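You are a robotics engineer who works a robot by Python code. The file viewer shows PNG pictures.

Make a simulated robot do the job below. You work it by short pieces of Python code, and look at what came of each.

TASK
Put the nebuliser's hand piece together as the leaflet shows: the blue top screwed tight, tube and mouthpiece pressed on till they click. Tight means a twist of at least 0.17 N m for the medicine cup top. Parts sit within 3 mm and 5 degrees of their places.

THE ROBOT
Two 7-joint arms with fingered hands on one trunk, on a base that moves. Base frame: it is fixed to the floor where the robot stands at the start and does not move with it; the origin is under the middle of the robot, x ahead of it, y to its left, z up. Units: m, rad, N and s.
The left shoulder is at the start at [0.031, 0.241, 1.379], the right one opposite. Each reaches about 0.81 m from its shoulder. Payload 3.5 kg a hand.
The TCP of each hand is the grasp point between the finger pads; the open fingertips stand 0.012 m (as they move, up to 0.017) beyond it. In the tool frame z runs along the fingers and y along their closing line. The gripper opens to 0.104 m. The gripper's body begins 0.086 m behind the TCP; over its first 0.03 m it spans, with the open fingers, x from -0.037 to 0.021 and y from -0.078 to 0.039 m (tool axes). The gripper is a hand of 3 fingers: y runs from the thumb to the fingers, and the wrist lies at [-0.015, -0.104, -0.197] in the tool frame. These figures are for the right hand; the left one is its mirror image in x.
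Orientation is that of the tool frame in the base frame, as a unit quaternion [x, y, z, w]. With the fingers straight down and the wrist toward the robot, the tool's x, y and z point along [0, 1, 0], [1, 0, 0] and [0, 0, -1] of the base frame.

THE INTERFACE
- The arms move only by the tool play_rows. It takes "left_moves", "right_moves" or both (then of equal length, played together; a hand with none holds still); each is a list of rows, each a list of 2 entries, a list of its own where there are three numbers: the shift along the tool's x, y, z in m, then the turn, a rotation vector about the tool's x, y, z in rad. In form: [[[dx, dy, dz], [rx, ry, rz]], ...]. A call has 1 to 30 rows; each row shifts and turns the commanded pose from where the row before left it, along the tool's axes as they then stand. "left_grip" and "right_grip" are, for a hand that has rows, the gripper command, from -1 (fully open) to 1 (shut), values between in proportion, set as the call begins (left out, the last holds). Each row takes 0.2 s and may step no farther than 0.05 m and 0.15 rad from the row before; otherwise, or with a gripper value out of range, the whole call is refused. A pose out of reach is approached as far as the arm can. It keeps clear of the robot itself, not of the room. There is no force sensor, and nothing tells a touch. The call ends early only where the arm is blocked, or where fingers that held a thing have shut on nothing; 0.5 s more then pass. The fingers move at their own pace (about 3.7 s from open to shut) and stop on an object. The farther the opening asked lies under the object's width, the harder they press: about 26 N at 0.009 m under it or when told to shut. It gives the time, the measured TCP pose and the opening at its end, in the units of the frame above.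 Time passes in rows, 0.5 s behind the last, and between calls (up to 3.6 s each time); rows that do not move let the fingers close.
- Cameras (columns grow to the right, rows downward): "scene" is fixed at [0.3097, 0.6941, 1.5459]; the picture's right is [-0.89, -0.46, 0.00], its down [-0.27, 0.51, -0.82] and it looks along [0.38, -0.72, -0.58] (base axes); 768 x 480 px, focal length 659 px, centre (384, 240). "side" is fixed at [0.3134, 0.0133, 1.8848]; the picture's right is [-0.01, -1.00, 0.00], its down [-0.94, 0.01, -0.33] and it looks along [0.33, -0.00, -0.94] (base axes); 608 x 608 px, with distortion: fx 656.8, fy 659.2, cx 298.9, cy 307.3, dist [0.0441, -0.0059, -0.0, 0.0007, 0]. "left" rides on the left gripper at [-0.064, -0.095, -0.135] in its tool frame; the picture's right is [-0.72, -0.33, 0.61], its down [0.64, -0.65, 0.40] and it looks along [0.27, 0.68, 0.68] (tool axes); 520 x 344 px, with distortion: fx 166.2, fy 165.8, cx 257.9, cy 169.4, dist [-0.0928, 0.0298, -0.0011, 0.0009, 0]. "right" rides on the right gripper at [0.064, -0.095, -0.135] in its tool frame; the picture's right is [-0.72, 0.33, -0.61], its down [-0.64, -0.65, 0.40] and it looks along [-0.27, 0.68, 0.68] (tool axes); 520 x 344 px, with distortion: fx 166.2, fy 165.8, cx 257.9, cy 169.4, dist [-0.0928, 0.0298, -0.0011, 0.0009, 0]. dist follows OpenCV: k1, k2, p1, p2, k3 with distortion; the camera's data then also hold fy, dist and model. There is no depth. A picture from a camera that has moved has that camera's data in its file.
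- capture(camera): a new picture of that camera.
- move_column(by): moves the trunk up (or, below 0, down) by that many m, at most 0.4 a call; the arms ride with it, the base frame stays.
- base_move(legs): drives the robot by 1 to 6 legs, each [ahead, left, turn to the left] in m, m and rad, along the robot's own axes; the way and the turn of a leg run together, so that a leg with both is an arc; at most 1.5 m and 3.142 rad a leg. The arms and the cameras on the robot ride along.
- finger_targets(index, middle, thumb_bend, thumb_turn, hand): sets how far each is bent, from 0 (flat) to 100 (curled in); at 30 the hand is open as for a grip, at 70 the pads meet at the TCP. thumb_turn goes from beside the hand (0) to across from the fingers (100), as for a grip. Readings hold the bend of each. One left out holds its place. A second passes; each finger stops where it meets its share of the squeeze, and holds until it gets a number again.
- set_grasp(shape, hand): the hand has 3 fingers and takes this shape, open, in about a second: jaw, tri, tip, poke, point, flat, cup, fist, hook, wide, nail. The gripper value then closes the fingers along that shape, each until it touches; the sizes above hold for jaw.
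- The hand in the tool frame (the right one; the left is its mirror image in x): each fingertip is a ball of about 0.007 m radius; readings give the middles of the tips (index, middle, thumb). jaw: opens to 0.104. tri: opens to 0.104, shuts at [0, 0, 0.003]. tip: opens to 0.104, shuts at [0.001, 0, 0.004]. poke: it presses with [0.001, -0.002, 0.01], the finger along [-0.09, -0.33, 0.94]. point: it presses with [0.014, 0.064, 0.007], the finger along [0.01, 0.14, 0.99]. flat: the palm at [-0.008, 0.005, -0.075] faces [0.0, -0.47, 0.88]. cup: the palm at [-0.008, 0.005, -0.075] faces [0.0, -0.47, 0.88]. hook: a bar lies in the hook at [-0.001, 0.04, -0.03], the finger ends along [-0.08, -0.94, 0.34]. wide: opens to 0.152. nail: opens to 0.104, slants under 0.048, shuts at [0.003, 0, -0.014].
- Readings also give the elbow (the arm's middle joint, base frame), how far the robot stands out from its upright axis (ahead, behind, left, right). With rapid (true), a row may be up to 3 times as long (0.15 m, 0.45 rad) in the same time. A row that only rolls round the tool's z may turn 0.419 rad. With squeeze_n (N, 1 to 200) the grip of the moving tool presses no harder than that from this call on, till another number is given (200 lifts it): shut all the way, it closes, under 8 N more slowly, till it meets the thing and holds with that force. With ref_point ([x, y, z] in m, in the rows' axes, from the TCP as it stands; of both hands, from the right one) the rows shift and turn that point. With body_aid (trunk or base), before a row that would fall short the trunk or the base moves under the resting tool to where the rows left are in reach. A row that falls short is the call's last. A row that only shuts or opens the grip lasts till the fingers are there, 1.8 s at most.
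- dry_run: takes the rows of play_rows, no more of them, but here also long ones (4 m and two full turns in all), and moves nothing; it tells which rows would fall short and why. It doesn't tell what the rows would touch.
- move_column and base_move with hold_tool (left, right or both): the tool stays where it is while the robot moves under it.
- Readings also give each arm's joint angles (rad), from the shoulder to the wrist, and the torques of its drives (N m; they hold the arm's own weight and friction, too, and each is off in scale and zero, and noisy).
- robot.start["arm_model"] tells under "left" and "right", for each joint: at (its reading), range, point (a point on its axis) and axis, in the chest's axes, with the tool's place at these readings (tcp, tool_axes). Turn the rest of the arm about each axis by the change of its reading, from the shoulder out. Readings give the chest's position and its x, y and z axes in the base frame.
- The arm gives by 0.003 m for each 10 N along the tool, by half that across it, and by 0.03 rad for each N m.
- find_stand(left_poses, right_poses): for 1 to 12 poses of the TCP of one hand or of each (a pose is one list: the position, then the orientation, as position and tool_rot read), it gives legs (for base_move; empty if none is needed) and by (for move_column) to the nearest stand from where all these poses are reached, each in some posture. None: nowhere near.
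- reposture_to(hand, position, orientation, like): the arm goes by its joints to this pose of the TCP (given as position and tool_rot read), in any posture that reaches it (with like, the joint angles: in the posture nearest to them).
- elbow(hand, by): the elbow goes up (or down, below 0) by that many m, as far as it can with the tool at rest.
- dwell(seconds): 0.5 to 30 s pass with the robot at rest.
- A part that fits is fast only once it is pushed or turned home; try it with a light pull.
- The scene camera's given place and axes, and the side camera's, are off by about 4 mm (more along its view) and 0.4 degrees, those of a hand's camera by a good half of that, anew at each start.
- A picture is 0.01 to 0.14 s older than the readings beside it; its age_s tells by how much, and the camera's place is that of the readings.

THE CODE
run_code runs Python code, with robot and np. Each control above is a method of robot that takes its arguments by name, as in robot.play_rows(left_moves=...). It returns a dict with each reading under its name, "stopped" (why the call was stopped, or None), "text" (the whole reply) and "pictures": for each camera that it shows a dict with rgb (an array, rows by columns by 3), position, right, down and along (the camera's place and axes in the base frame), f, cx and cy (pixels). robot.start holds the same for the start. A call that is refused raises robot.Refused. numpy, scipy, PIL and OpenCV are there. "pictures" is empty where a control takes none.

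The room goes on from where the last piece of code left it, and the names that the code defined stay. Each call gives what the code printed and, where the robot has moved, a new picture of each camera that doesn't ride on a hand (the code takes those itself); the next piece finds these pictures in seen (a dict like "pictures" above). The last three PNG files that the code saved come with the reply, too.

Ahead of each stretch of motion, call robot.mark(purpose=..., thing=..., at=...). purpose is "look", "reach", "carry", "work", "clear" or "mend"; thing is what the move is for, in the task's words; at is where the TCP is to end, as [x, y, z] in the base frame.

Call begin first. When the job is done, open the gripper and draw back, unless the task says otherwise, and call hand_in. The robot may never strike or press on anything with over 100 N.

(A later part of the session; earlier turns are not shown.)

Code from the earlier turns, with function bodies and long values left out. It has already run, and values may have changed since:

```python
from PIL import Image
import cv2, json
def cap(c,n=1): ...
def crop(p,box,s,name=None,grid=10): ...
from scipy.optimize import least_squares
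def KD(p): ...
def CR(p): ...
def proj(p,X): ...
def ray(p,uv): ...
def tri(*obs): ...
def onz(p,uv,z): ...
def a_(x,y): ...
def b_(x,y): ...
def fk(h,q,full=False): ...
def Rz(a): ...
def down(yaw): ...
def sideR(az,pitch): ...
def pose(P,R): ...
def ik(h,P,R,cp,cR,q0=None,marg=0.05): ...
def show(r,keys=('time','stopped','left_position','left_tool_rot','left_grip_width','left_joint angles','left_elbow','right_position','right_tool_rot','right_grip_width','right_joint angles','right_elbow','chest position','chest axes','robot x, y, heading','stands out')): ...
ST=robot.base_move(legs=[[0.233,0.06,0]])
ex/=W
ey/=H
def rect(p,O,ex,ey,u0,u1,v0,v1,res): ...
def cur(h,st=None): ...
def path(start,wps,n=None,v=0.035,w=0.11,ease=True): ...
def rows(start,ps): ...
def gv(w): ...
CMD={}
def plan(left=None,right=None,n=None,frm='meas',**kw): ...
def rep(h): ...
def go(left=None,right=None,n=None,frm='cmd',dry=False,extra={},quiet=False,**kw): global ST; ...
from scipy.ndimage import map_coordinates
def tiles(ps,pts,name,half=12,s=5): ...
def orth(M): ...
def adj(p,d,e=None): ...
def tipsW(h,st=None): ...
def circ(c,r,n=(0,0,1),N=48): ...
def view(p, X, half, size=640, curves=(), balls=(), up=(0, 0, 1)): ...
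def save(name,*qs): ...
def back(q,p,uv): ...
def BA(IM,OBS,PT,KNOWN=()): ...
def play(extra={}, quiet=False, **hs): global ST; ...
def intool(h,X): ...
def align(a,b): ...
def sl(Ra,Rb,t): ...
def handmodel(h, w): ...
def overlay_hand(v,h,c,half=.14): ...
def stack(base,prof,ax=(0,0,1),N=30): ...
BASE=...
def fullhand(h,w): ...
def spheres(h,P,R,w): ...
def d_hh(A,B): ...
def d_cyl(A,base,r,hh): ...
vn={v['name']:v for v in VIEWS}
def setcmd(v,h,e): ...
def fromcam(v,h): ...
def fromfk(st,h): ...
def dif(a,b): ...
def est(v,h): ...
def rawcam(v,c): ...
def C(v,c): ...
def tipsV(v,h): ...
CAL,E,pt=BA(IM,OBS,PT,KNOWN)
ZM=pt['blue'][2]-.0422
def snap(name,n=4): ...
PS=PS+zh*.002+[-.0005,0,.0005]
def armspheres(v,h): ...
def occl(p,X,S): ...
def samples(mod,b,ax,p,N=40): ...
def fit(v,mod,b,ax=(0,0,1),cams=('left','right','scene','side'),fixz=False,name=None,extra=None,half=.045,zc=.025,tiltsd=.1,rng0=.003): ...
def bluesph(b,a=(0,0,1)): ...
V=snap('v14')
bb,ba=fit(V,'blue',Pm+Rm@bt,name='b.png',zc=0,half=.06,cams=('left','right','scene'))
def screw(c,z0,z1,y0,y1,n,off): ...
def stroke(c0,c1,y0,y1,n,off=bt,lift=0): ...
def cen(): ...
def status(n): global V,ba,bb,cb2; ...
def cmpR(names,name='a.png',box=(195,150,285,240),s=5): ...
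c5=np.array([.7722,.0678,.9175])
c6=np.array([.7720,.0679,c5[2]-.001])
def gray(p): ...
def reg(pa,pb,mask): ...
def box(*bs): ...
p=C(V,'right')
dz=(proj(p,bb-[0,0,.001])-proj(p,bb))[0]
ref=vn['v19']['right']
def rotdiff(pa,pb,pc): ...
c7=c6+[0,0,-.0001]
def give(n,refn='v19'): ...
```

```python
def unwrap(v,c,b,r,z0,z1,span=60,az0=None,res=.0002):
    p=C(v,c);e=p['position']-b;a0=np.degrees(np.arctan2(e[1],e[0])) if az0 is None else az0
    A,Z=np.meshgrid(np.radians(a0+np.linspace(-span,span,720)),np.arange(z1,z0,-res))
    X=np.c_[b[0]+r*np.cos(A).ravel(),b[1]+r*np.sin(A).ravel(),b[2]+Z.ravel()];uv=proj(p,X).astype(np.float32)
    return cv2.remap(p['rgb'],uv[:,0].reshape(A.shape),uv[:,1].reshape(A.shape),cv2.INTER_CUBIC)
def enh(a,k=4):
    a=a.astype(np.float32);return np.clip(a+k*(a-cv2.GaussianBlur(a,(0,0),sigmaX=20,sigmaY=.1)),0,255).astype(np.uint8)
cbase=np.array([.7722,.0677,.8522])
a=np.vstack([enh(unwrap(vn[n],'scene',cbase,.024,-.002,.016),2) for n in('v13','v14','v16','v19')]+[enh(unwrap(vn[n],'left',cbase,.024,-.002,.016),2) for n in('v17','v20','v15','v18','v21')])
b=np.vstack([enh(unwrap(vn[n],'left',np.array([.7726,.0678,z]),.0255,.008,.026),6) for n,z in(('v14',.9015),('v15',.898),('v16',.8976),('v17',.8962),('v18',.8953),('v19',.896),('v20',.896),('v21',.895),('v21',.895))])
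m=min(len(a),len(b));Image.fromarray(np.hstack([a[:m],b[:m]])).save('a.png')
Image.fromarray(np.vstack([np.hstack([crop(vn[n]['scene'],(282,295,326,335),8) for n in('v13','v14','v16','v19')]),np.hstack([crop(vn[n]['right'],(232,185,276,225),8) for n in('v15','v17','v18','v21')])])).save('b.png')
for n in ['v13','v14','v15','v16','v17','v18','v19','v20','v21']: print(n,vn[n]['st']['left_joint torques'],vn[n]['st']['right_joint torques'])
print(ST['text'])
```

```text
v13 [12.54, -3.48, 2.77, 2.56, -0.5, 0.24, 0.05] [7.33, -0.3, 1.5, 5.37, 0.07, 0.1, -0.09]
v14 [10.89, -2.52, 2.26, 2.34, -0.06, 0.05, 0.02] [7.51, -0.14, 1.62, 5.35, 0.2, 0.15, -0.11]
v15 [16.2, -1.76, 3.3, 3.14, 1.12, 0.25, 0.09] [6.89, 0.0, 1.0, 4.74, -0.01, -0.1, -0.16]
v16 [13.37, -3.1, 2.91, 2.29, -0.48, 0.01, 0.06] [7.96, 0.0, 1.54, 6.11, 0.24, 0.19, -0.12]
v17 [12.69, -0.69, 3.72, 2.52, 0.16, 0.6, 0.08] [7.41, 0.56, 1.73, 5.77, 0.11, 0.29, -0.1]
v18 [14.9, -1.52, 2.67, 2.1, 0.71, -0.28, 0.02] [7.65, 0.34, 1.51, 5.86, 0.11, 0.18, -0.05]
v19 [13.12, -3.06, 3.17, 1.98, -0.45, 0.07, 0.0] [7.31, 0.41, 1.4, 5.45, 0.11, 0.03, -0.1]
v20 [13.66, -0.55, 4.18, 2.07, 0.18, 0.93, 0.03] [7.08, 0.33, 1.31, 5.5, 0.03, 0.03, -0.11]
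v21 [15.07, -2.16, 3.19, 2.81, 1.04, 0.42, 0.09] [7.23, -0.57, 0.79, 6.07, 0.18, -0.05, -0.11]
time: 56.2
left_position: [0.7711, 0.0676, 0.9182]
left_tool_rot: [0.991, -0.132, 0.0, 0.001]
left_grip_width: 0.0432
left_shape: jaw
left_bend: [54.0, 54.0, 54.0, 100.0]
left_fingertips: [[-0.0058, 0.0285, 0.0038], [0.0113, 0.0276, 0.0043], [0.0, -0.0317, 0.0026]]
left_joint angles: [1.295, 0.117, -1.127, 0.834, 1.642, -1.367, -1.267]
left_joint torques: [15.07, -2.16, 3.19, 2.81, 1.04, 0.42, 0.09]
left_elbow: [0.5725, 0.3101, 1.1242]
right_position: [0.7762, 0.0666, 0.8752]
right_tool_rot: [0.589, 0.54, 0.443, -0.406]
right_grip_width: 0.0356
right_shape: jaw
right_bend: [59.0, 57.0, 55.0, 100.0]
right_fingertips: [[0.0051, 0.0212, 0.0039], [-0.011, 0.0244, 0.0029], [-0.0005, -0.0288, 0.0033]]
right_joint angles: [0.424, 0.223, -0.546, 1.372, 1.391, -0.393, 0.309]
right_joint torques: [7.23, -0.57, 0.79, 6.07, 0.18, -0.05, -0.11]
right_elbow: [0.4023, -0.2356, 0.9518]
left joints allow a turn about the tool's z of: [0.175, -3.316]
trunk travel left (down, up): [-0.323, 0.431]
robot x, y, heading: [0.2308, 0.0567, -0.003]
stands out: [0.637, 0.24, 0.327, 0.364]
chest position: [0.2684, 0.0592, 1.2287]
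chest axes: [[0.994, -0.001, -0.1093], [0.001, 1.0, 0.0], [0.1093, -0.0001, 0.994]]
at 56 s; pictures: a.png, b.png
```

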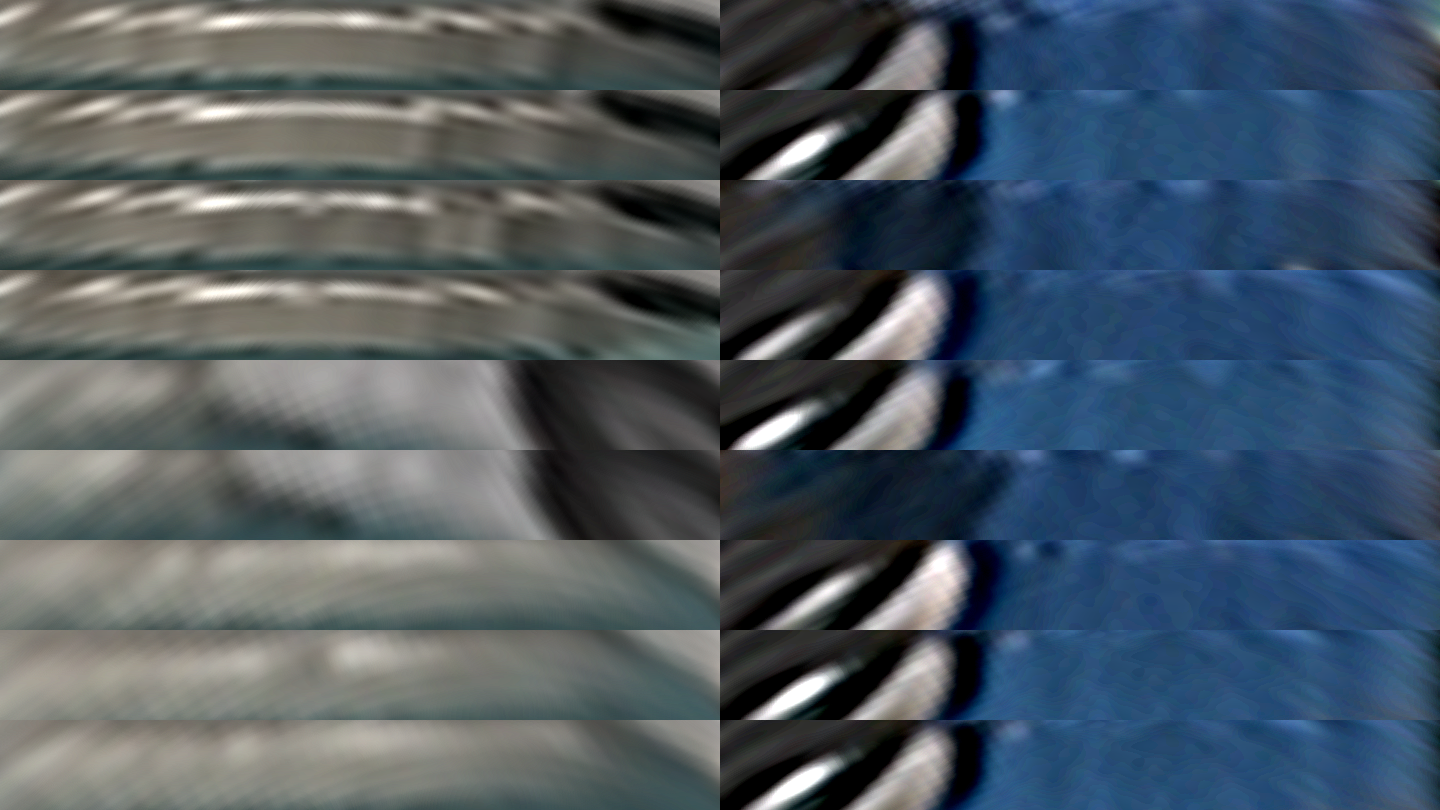

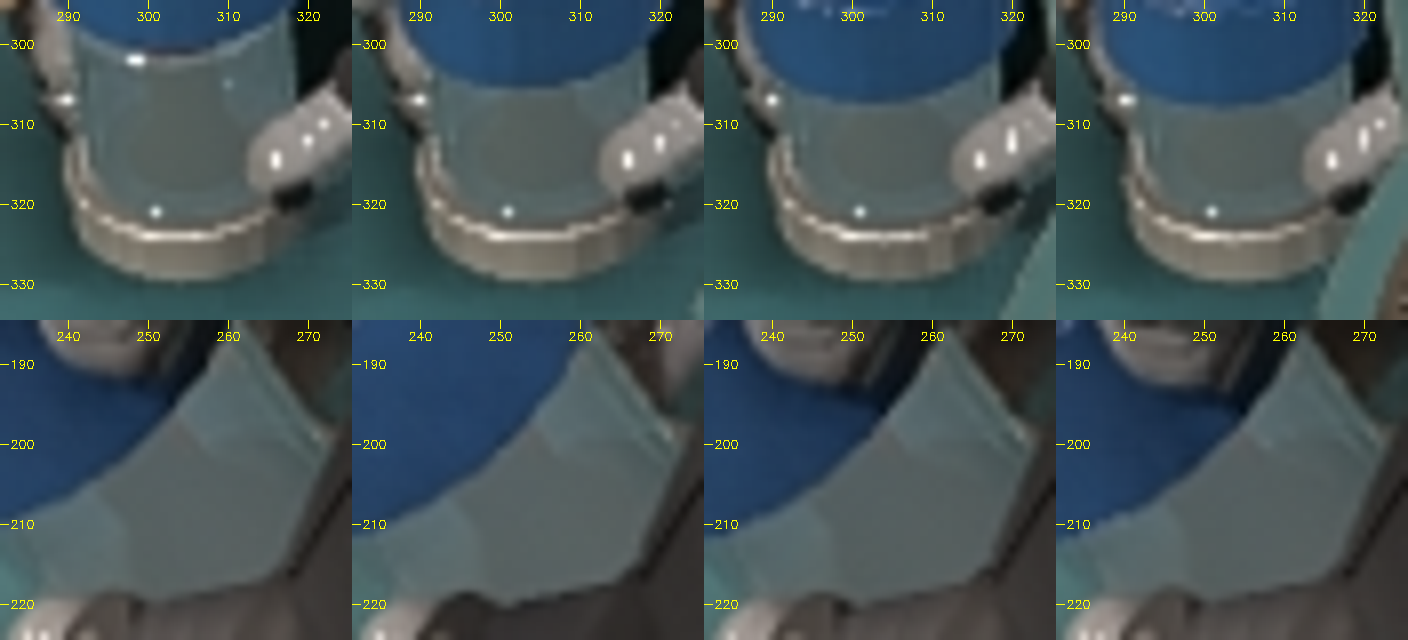

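```python
robot.mark(purpose='work',thing='blue top',at=list(map(float,c7)))
play(left=[CMD['left']],right=[CMD['right']],extra=dict(left_grip=1,right_grip=1,squeeze_n=24))
snap('v22');give('v22')
play(left=stroke(cen(),c7+[0,0,.0003],-105,-116,2))
status('v23');give('v23');give('v23','v22')
```

```text
t 56.8 stopped None
left: P [0.771  0.0678 0.9182] w 0.0401 bend [55.0, 54.0, 55.0, 100.0]
   err mm [-0.  -0.   1.8] deg [ 0.11 -0.01 -0.06] 
   q [1.295, 0.117, -1.129, 0.838, 1.639, -1.365, -1.264] tau [15.29, -1.65, 3.08, 2.19, 0.91, 0.36, 0.0] 
   tips [[-0.0062, 0.0275, 0.0041], [0.0113, 0.0269, 0.0041], [-0.0003, -0.0289, 0.0028]] elbow [0.5725, 0.3101, 1.1242]
right: P [0.7762 0.0667 0.8753] w 0.0333 bend [59.0, 57.0, 55.0, 100.0]
   err mm [ 0.2 -1.5 -0.2] deg [-0.11  0.    0.02] 
   q [0.424, 0.223, -0.546, 1.372, 1.391, -0.393, 0.307] tau [7.97, -1.66, 0.74, 5.57, 0.04, -0.09, -0.08] 
   tips [[0.0051, 0.0212, 0.0039], [-0.011, 0.0244, 0.0029], [-0.0005, -0.0288, 0.0033]] elbow [0.4023, -0.2356, 0.9518]
v22 cap down vs v20 -0.07 hand [ 0.03 -0.93 -0.24] [ 0.01  0.03 -0.07]
t 57.6 stopped None
left: P [0.7719 0.0679 0.9171] w 0.0381 bend [55.0, 54.0, 55.0, 100.0]
   err mm [ 0.9 -0.1  0.4] deg [ 0.    0.   -0.02] 
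   q [1.353, -0.005, -1.124, 0.576, 1.669, -1.496, -1.545] tau [15.93, -2.49, 2.18, 1.86, 0.68, 0.07, 0.0] 
   tips [[-0.0062, 0.0275, 0.0041], [0.0113, 0.0269, 0.0041], [-0.0003, -0.0289, 0.0028]] elbow [0.5748, 0.2703, 1.1406]
by hand [0.7725 0.068  0.8958] chest [0.2682, 0.0592, 1.2287]
base [0.7732 0.0678 0.8946] tilt deg [0.85 0.3 ] sd [0.4 0.4 0.5] [0.5 0.5] n [60, 36, 0, 50]
base [0.7737 0.0688 0.8523] tilt deg [ 0.02 -0.04] sd [0.5 0.4 0.1] [0.6 0.6] n [24, 7, 7, 11]
right: P [0.7764 0.0671 0.8758] w 0.0329 bend [59.0, 57.0, 55.0, 100.0]
   err mm [ 0.4 -1.1  0.3] deg [-0.11  0.    0.02] 
   q [0.424, 0.222, -0.546, 1.37, 1.391, -0.393, 0.307] tau [7.33, -0.73, 0.9, 5.42, 0.03, -0.19, -0.08] 
   tips [[0.0051, 0.0212, 0.0039], [-0.011, 0.0244, 0.0029], [-0.0005, -0.0288, 0.0033]] elbow [0.4053, -0.232, 0.9516]
v23 cap down vs v20 0.56 hand [ 0.32 -0.2   0.11] [ 0.02 -0.   -0.07]
v23 cap down vs v20 0.56 hand [0.26 0.75 0.31] [ 0.02 -0.04 -0.  ]
at 58 s; pictures: scene, side, b.png
```

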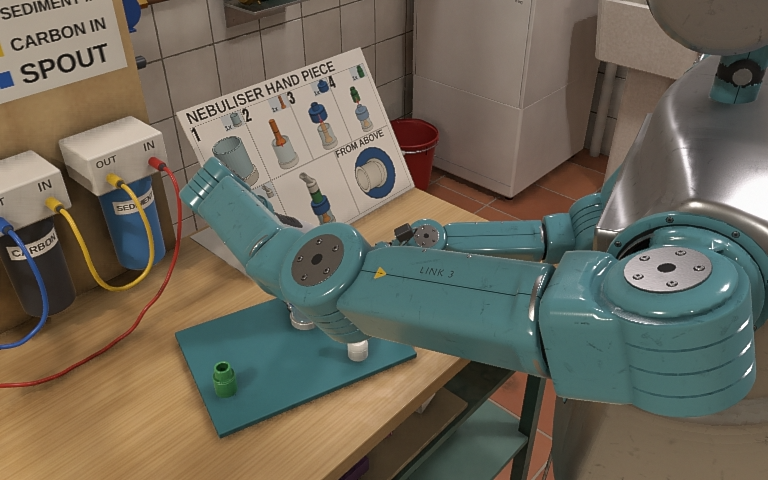

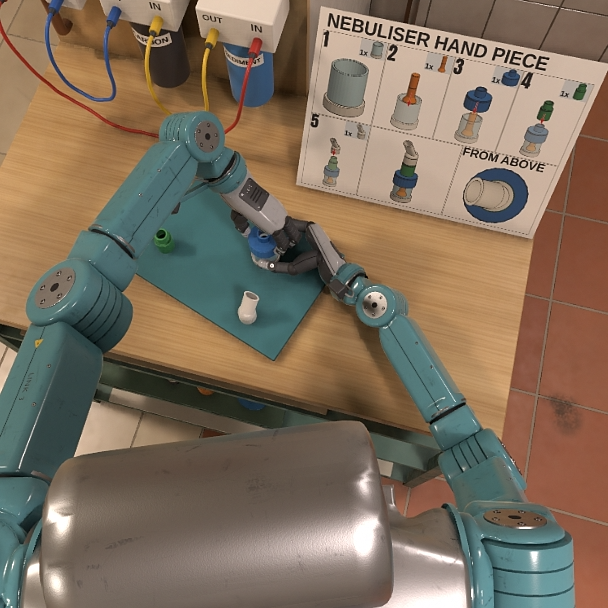

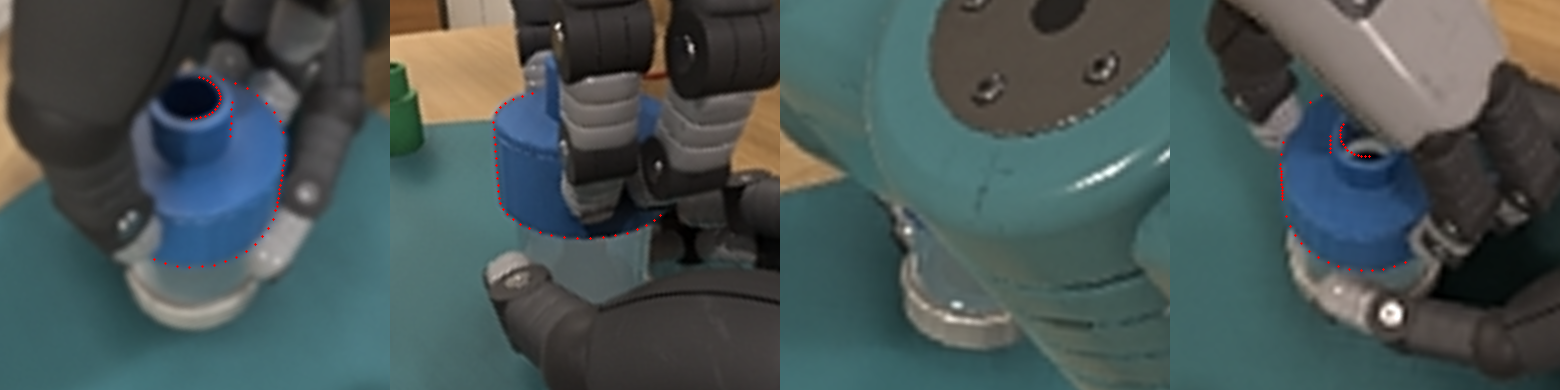

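```python
# leaflet plane from the calibrated fixed cameras
s0,d0=C(vn['v0'],'scene'),C(vn['v0'],'side')
LA2=pt['LA'];LC2=tri((s0,(176,112)),(d0,(321,6.5)))[0];LB2=tri((s0,(414,187)),(d0,(532,237)))[0]
ex=LB2-LA2;ex/=np.linalg.norm(ex);ey=LC2-LA2;ey-=ex*(ey@ex);ey/=np.linalg.norm(ey)
a=rect(C(vn['v10'],'right'),LA2,ex,ey,0.155,0.225,0.005,0.105,0.0001)
b=rect(C(vn['v10'],'left'),LA2,ex,ey,0.03,0.09,0.005,0.105,0.0001)
im=np.hstack([a,b])
for y in range(0,1000,50): cv2.line(im,(0,y),(12,y),(255,0,0),1);cv2.putText(im,str(y),(14,y+4),0,.4,(255,0,0),1)
Image.fromarray(im).save('a.png')
```

```text
at 58 s; pictures: a.png
```

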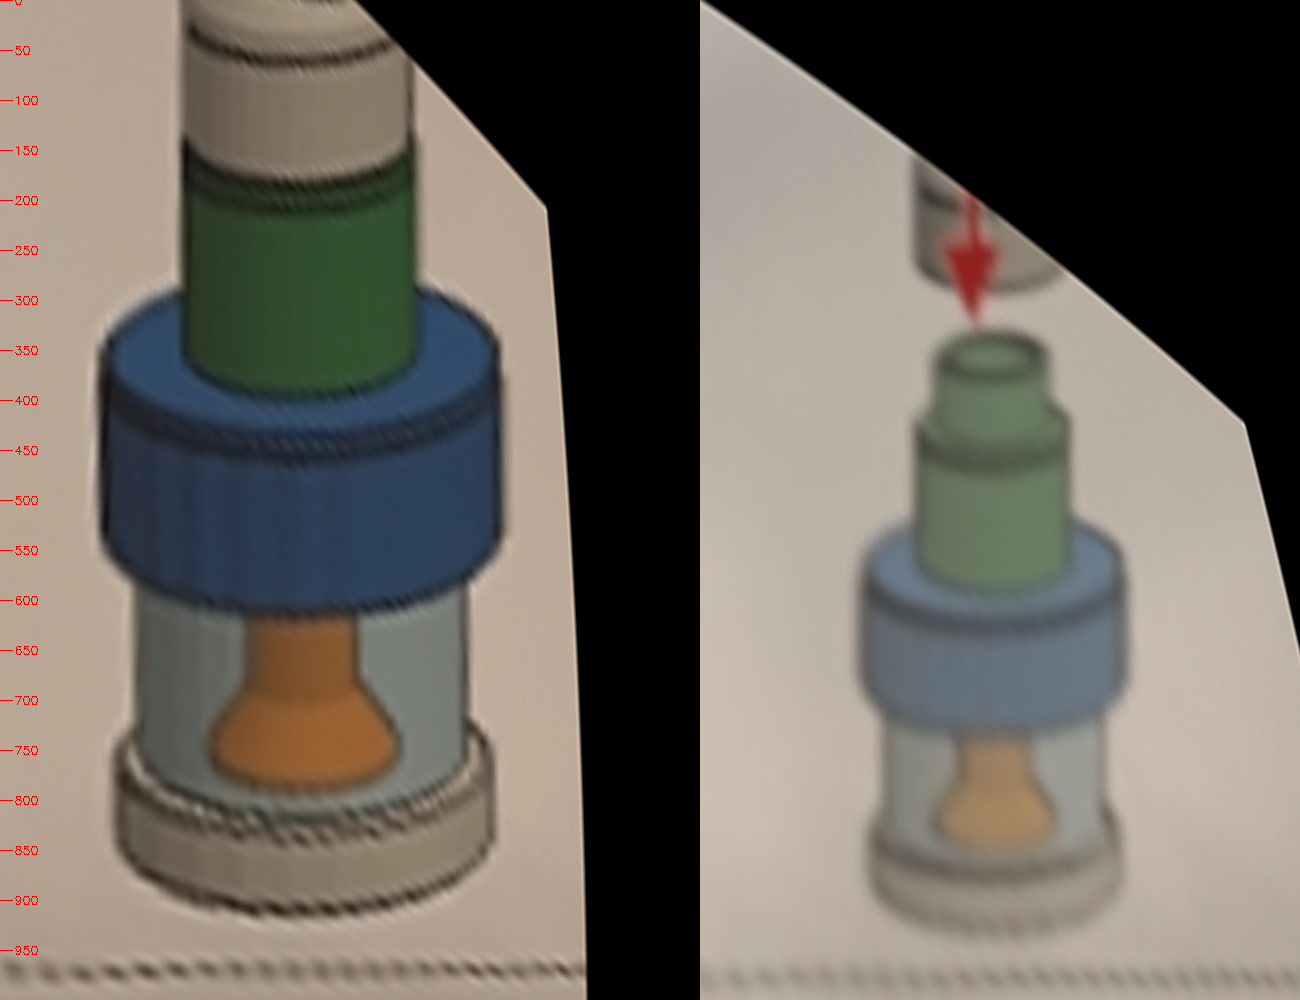

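```python
c8=np.array([.7730,.0685,.9165])
robot.mark(purpose='work',thing='blue top',at=list(map(float,c8)))
play(left=[CMD['left']]+stroke(cen(),c8,-116,25,20,lift=.004),extra=dict(left_grip=gv(.062)))
status('v24');give('v24')
assert not ST['stopped']
play(left=[CMD['left']],extra=dict(left_grip=1,squeeze_n=16))
c9=c8+[-.0002,0,-.0003]
play(left=stroke(cen(),c9,25,-45,10))
status('v25');give('v25');give('v25','v24')
cmpR(['v17','v20','v25'])
```

```text
t 63.1 stopped None
left: P [0.774  0.0676 0.9178] w 0.0617 bend [46.0, 46.0, 47.0, 100.0]
   err mm [ 0.3 -0.2  1.3] deg [-0.04  0.16  0.16] 
   q [1.145, 0.051, -1.229, 1.412, 0.326, -1.763, 1.524] tau [12.92, -2.45, 3.62, 1.93, -0.49, 0.16, 0.06] 
   tips [[-0.0065, 0.0375, 0.0037], [0.0115, 0.0378, 0.0038], [-0.0001, -0.0387, 0.0034]] elbow [0.5549, 0.2885, 1.0804]
by hand [0.7733 0.0681 0.8966] chest [0.2683, 0.0593, 1.2285]
base [0.7738 0.0691 0.8948] tilt deg [-1.18 -0.69] sd [0.5 0.4 0.4] [0.5 0.5] n [65, 56, 55, 0]
base [0.7719 0.0682 0.8523] tilt deg [0.2  0.04] sd [0.5 0.5 0.1] [0.6 0.6] n [14, 6, 16, 0]
right: P [0.7763 0.0676 0.8757] w 0.033 bend [59.0, 57.0, 55.0, 100.0]
   err mm [ 0.3 -0.6  0.2] deg [-0.11  0.    0.02] 
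   q [0.426, 0.222, -0.548, 1.37, 1.391, -0.393, 0.307] tau [7.14, -0.13, 1.29, 5.22, 0.02, 0.05, -0.12] 
   tips [[0.0051, 0.0212, 0.0039], [-0.011, 0.0244, 0.0029], [0.0006, -0.028, 0.0032]] elbow [0.4031, -0.2337, 0.9522]
v24 cap down vs v20 1.91 hand [0.29 0.34 0.04] [ 0.   -0.01 -0.  ]
t 64.8 stopped None
left: P [0.7739 0.0678 0.9177] w 0.043 bend [54.0, 54.0, 55.0, 100.0]
   err mm [0.2 0.  1.2] deg [0.   0.   0.07] 
   q [1.143, 0.054, -1.229, 1.415, 0.326, -1.761, 1.522] tau [13.68, -2.05, 3.32, 2.16, -0.54, 0.16, 0.03] 
   tips [[-0.0061, 0.0282, 0.0042], [0.0103, 0.0279, 0.0034], [0.0001, -0.0297, 0.0022]] elbow [0.5518, 0.2872, 1.0811]
t 67.3 stopped None
left: P [0.7726 0.0683 0.917 ] w 0.0428 bend [54.0, 55.0, 55.0, 100.0]
   err mm [0.2 0.7 0.8] deg [0.06 0.15 0.18] 
   q [1.208, 0.368, -1.264, 1.52, 0.929, -1.047, 0.326] tau [14.2, -0.87, 5.02, 2.34, -0.13, 1.11, 0.11] 
   tips [[-0.0061, 0.0282, 0.0042], [0.0114, 0.0264, 0.0028], [0.0001, -0.0297, 0.0022]] elbow [0.5515, 0.3817, 1.1022]
by hand [0.7731 0.0687 0.8961] chest [0.2684, 0.0592, 1.2284]
base [0.7733 0.0688 0.8939] tilt deg [-1.12 -0.67] sd [0.4 0.4 0.5] [0.4 0.4] n [61, 99, 0, 64]
base [0.7731 0.0689 0.8523] tilt deg [ 0.02 -0.06] sd [0.6 0.5 0.1] [0.6 0.6] n [13, 6, 0, 12]
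right: P [0.7764 0.0673 0.8758] w 0.0326 bend [59.0, 57.0, 55.0, 100.0]
   err mm [ 0.4 -0.9  0.3] deg [-0.11  0.    0.02] 
   q [0.424, 0.222, -0.548, 1.372, 1.388, -0.393, 0.311] tau [6.96, -0.03, 1.0, 4.93, 0.02, -0.06, -0.11] 
   tips [[0.0051, 0.0212, 0.0039], [-0.011, 0.0244, 0.0029], [0.0006, -0.028, 0.0032]] elbow [0.403, -0.2346, 0.9527]
v25 cap down vs v20 1.09 hand [0.35 0.14 0.18] [ 0.   -0.02 -0.06]
v25 cap down vs v20 1.09 hand [ 0.08 -0.18  0.1 ] [ 0.   -0.02 -0.06]
at 67 s; pictures: scene, side, b.png, a.png
```

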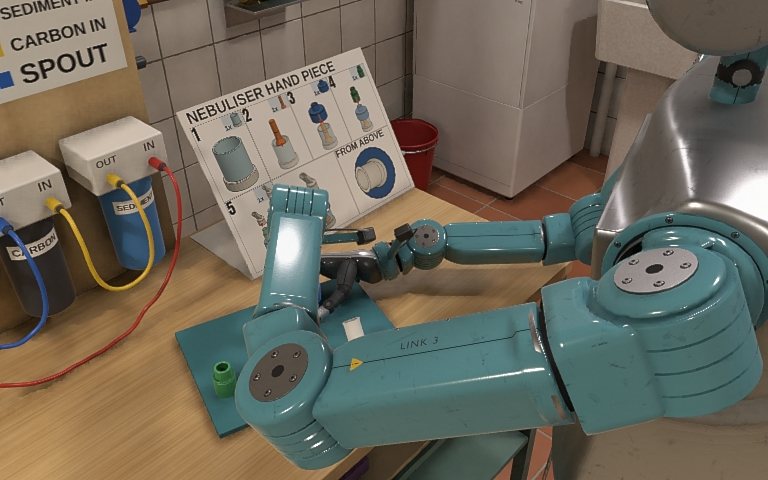

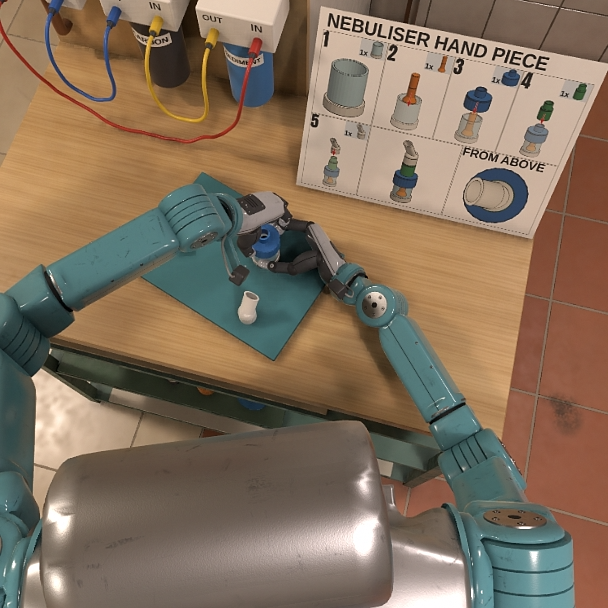

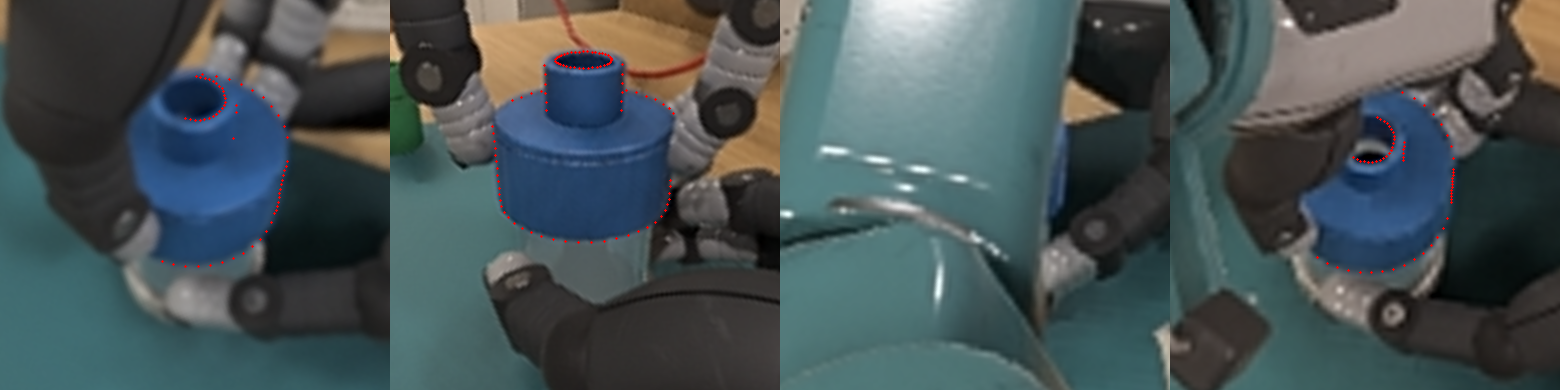

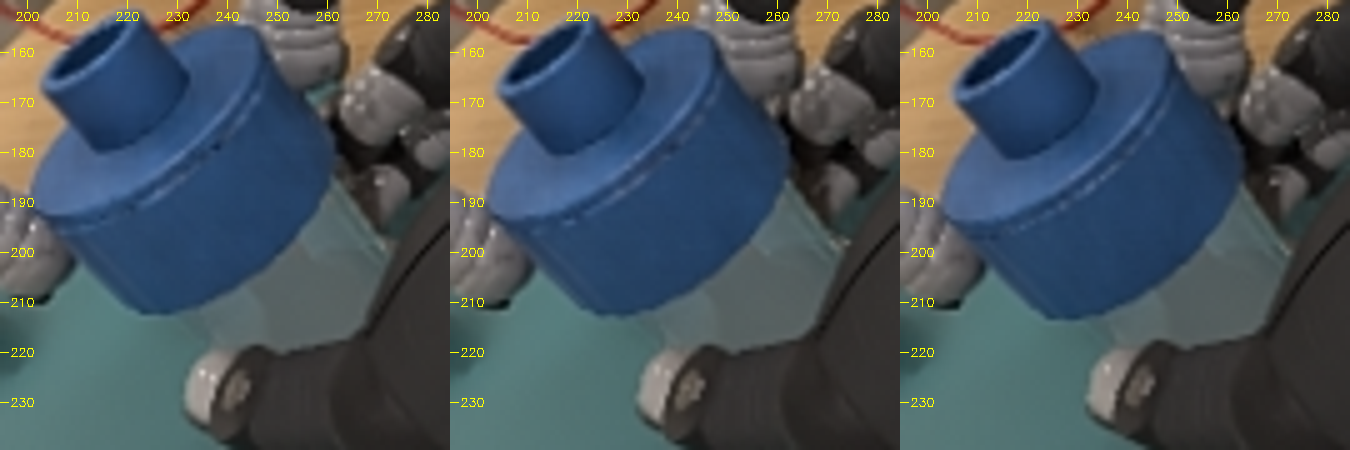

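```python
c10=c9+[0,0,-.0003]
robot.mark(purpose='work',thing='blue top',at=list(map(float,c10)))
play(left=stroke(cen(),c10,-45,-100,8))
status('v26');give('v26');give('v26','v24')
```

```text
t 69.5 stopped None
left: P [0.7733 0.0692 0.9172] w 0.0419 bend [54.0, 55.0, 54.0, 100.0]
   err mm [1.5 0.8 1.3] deg [0.   0.   0.36] 
   q [1.292, 0.168, -1.164, 0.927, 1.646, -1.293, -1.143] tau [16.01, -2.26, 3.63, 2.21, 0.91, 0.03, -0.09] 
   tips [[-0.0061, 0.0282, 0.0042], [0.0107, 0.0261, 0.0032], [-0.0017, -0.0298, 0.0024]] elbow [0.5683, 0.3237, 1.1236]
by hand [0.774  0.069  0.8964] chest [0.2684, 0.0594, 1.2284]
base [0.7733 0.0688 0.8935] tilt deg [-0.14 -0.11] sd [0.4 0.4 0.4] [0.4 0.4] n [66, 88, 0, 70]
base [0.7737 0.0696 0.8523] tilt deg [-0.02 -0.01] sd [0.5 0.4 0.1] [0.6 0.6] n [22, 8, 0, 16]
right: P [0.7764 0.0672 0.8753] w 0.0317 bend [60.0, 57.0, 55.0, 100.0]
   err mm [ 0.4 -1.  -0.2] deg [-0.23 -0.04 -0.32] 
   q [0.422, 0.222, -0.548, 1.374, 1.379, -0.387, 0.319] tau [8.03, -0.55, 1.27, 5.48, 0.0, 0.01, -0.08] 
   tips [[0.0081, 0.0211, 0.0038], [-0.0124, 0.0238, 0.0024], [0.0004, -0.0284, 0.003]] elbow [0.403, -0.2307, 0.9543]
v26 cap down vs v20 0.24 hand [ 0.32  0.08 -0.43] [-0.   -0.   -0.36]
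v26 cap down vs v20 0.24 hand [ 0.01 -0.23 -0.47] [-0.   -0.   -0.36]
at 69 s; pictures: scene, side, b.png
```

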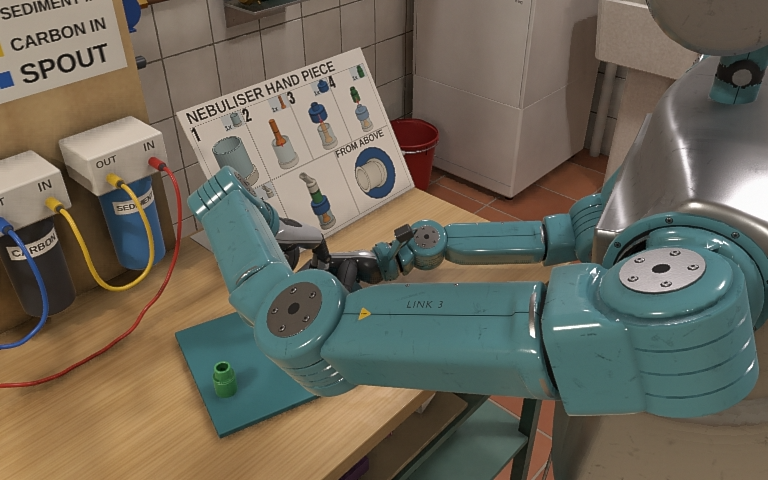

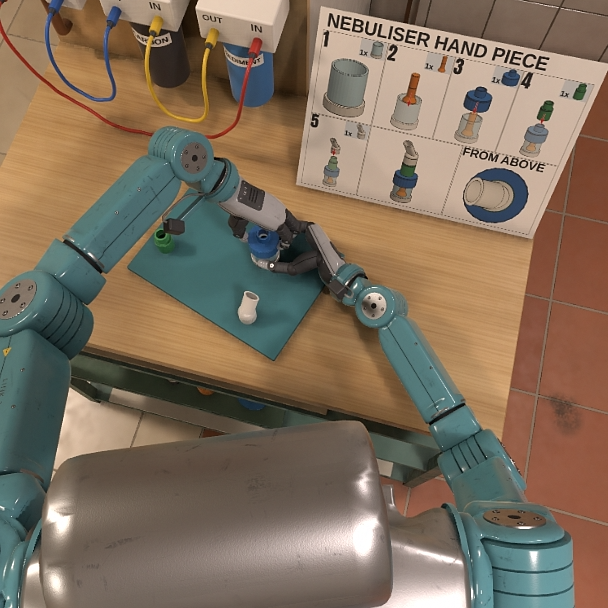

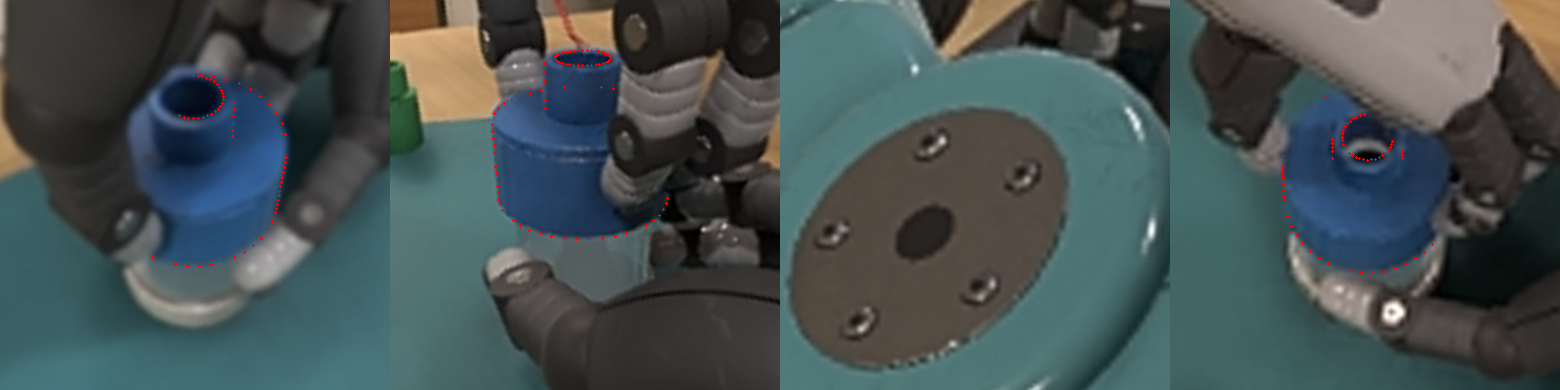

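```python
robot.mark(purpose='work',thing='blue top',at=list(map(float,c10)))
play(left=stroke(cen(),c10,-100,-110,3))
status('v27');give('v27','v24')
cmpR(['v25','v26','v27'])
```

```text
t 70.5 stopped None
left: P [0.773  0.0679 0.9158] w 0.0418 bend [54.0, 55.0, 55.0, 100.0]
   err mm [ 1.2 -0.6 -0.1] deg [ 0.09 -0.13  0.66] 
   q [1.328, 0.077, -1.154, 0.737, 1.684, -1.407, -1.377] tau [15.45, -2.28, 2.65, 2.2, 0.74, -0.23, -0.06] 
   tips [[-0.0053, 0.0286, 0.0034], [0.0107, 0.0261, 0.0032], [-0.0017, -0.0298, 0.0024]] elbow [0.5799, 0.2943, 1.1351]
by hand [0.774  0.068  0.8952] chest [0.2684, 0.0592, 1.2284]
base [0.7731 0.0686 0.8939] tilt deg [ 0.18 -0.05] sd [0.4 0.4 0.5] [0.4 0.4] n [64, 60, 0, 60]
base [0.7733 0.0696 0.8523] tilt deg [-0.04  0.07] sd [0.5 0.4 0.1] [0.6 0.6] n [23, 7, 0, 13]
right: P [0.7764 0.0677 0.8753] w 0.0316 bend [60.0, 58.0, 55.0, 100.0]
   err mm [ 0.4 -0.5 -0.2] deg [-0.16 -0.01 -0.49] 
   q [0.421, 0.22, -0.548, 1.374, 1.375, -0.384, 0.323] tau [8.01, -0.83, 1.36, 6.43, 0.16, 0.06, -0.07] 
   tips [[0.0079, 0.0205, 0.0043], [-0.0124, 0.0238, 0.0024], [0.0004, -0.0284, 0.003]] elbow [0.403, -0.2307, 0.9543]
v27 cap down vs v20 0.26 hand [ 0.27 -0.43 -0.95] [ 0.01  0.01 -0.51]
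at 71 s; pictures: scene, side, b.png, a.png
```

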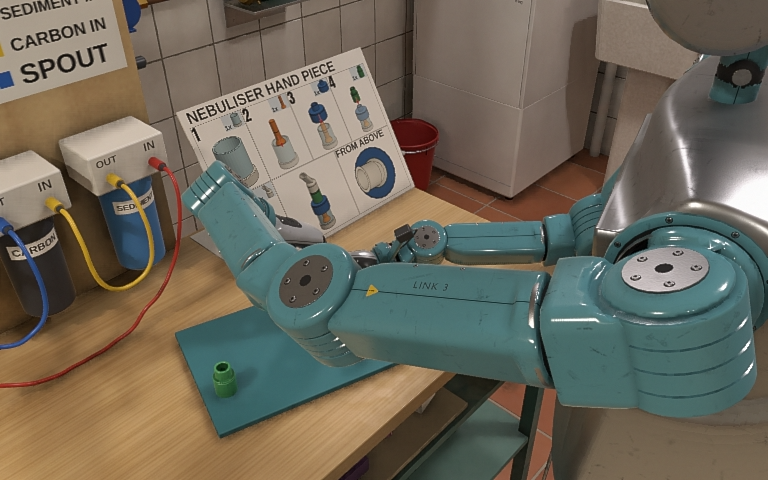

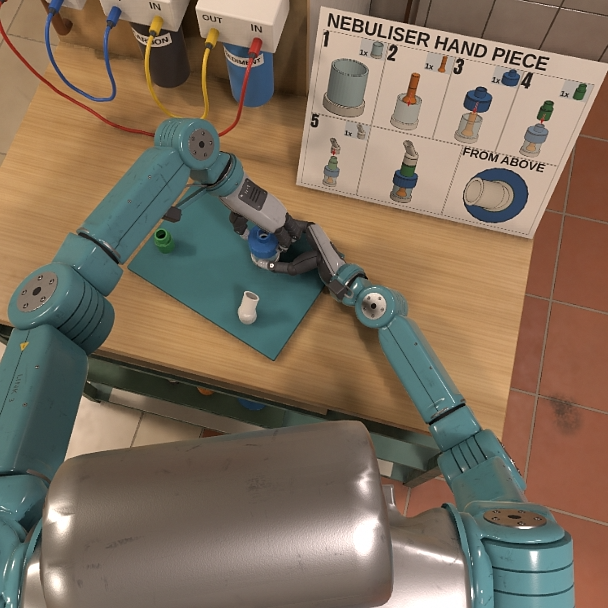

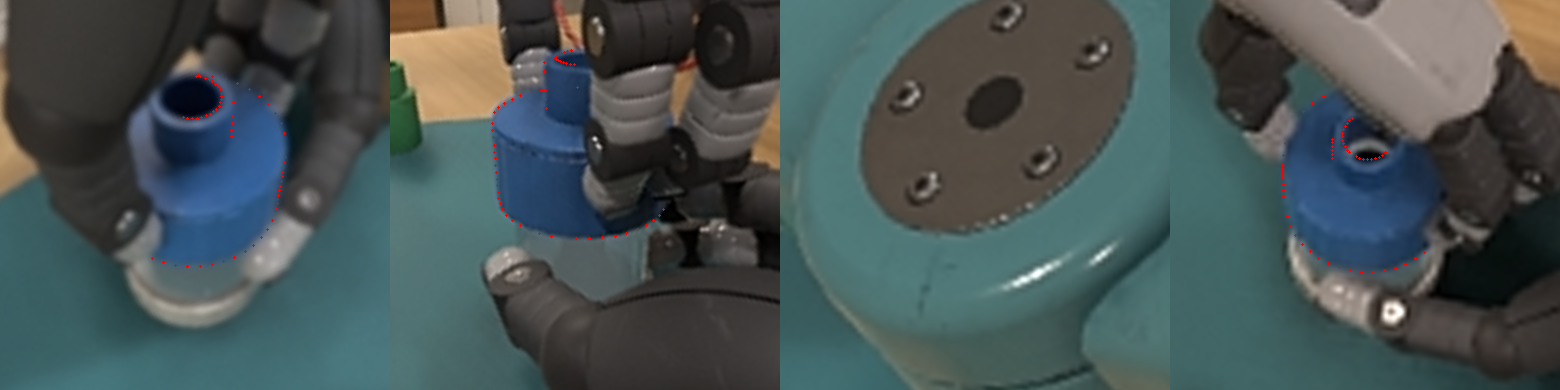

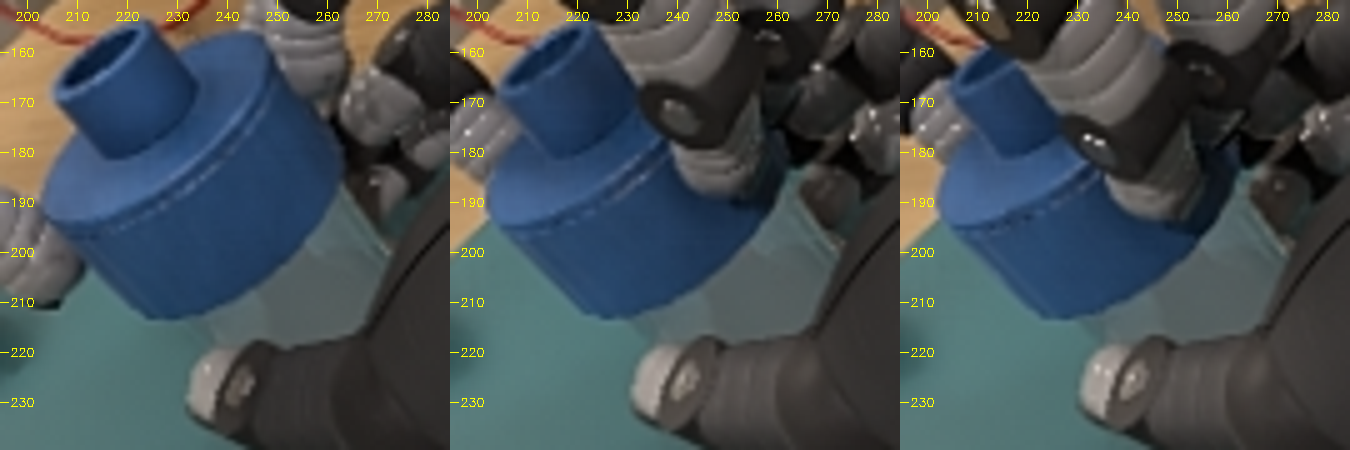

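```python
gb=np.mean([fit(vn[n],'green',BASE['green'],tiltsd=.01)[0] for n in('v10','v15','v20')],0);print(gb)
RG=down(-75);PG=np.r_[gb[:2],ZM+.023]-RG@np.array([.0015,0,0])
P0,R0_=CMD['left']
w=[(P0+[0,0,.022],R0_),(P0+[.001,.02,.046],sl(R0_,RG,.15)),(PG+[-.006,-.06,.078],sl(R0_,RG,.7)),(PG+[0,-.002,.045],RG),(PG,RG)]
pl=path(CMD['left'],w,n=12)
A=spheres('right',*est(V,'right'),.036)
for P_,R_ in pl:
    B=spheres('left',P_,R_,.062);print(P_,np.round([d_hh(A,B),d_cyl(B,bb,.0257,.026),d_cyl(B,bb,.011,.042),d_cyl(B,gb,.015,.046)],3))
robot.mark(purpose='clear',thing='blue top',at=list(map(float,P0)))
play(left=[CMD['left']],extra=dict(left_grip=gv(.062)),quiet=True)
robot.mark(purpose='reach',thing='green tube',at=list(map(float,PG)))
play(left=pl)
V=snap('v28');give('v28','v24')
gb,ga=fit(V,'green',gb,name='a.png',tiltsd=.01);Pm,Rm=est(V,'left');print('green in tool',Rm.T@(gb-Pm))
bb,ba=fit(V,'blue',bb,name='b.png',zc=0,half=.06);rep('right')
```

```text
base [0.7918 0.2386 0.8513] tilt deg [-0.4   0.09] sd [0.4 0.4 0.4] [0.3 0.4] n [0, 102, 101, 41]
base [0.7921 0.2384 0.8507] tilt deg [-0.21  0.07] sd [0.4 0.4 0.4] [0.3 0.3] n [0, 116, 105, 97]
base [0.7917 0.2388 0.8516] tilt deg [-0.1   0.04] sd [0.4 0.5 0.4] [0.3 0.4] n [4, 107, 110, 0]
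[0.7919 0.2386 0.8512]
[0.7718 0.0685 0.9297] [0.017 0.005 0.018 0.113]
[0.772  0.0715 0.9472] [0.033 0.018 0.019 0.116]
[0.7729 0.0891 0.9619] [0.053 0.03  0.015 0.107]
[0.7748 0.1086 0.9612] [0.061 0.029 0.013 0.09 ]
[0.778  0.132  0.9591] [0.065 0.027 0.017 0.071]
[0.7817 0.1573 0.9557] [0.072 0.032 0.034 0.054]
[0.7849 0.1825 0.9511] [0.085 0.049 0.053 0.042]
[0.7881 0.2125 0.9404] [0.102 0.07  0.079 0.031]
[0.7902 0.2338 0.925 ] [0.112 0.086 0.096 0.022]
[0.7904 0.2372 0.9082] [0.11  0.085 0.099 0.014]
[0.7904 0.238  0.8894] [0.105 0.085 0.1   0.014]
[0.7904 0.2382 0.874 ] [0.101 0.085 0.1   0.014]
t 74.8 stopped None
left: P [0.7914 0.2386 0.8748] w 0.0641 bend [46.0, 46.0, 45.0, 99.0]
   err mm [1.  0.4 0.8] deg [ 0.01 -0.11 -0.07] 
   q [1.138, 0.6, -1.114, 1.168, 1.639, -1.1, -0.974] tau [13.16, 3.23, 3.45, 1.76, 0.35, 0.44, 0.09] 
   tips [[-0.0058, 0.0378, 0.0035], [0.0116, 0.0384, 0.0036], [-0.0001, -0.0393, 0.0032]] elbow [0.5216, 0.4513, 1.1021]
v28 cap down vs v20 1.5 hand [ 0.13  0.02 -0.23] [-0.01  0.1   0.01]
base [0.7925 0.2393 0.8503] tilt deg [0.18 0.14] sd [0.4 0.4 0.5] [0.3 0.3] n [63, 106, 0, 87]
green in tool [ 0.0013 -0.0005  0.0246]
base [0.7731 0.0682 0.8938] tilt deg [-1.63 -0.04] sd [0.3 0.4 0.3] [0.3 0.3] n [107, 109, 114, 113]
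right: P [0.7759 0.0677 0.8749] w 0.0311 bend [59.0, 57.0, 55.0, 100.0]
   err mm [-0.1 -0.5 -0.6] deg [-0.16  0.05 -0.04] 
   q [0.426, 0.222, -0.548, 1.37, 1.389, -0.393, 0.311] tau [7.61, 0.04, 1.49, 5.61, 0.18, 0.18, -0.13] 
   tips [[0.0078, 0.0207, 0.0045], [-0.0106, 0.0252, 0.0039], [0.0006, -0.0282, 0.0028]] elbow [0.4023, -0.2338, 0.9491]
at 75 s; pictures: scene, side, a.png, b.png
```

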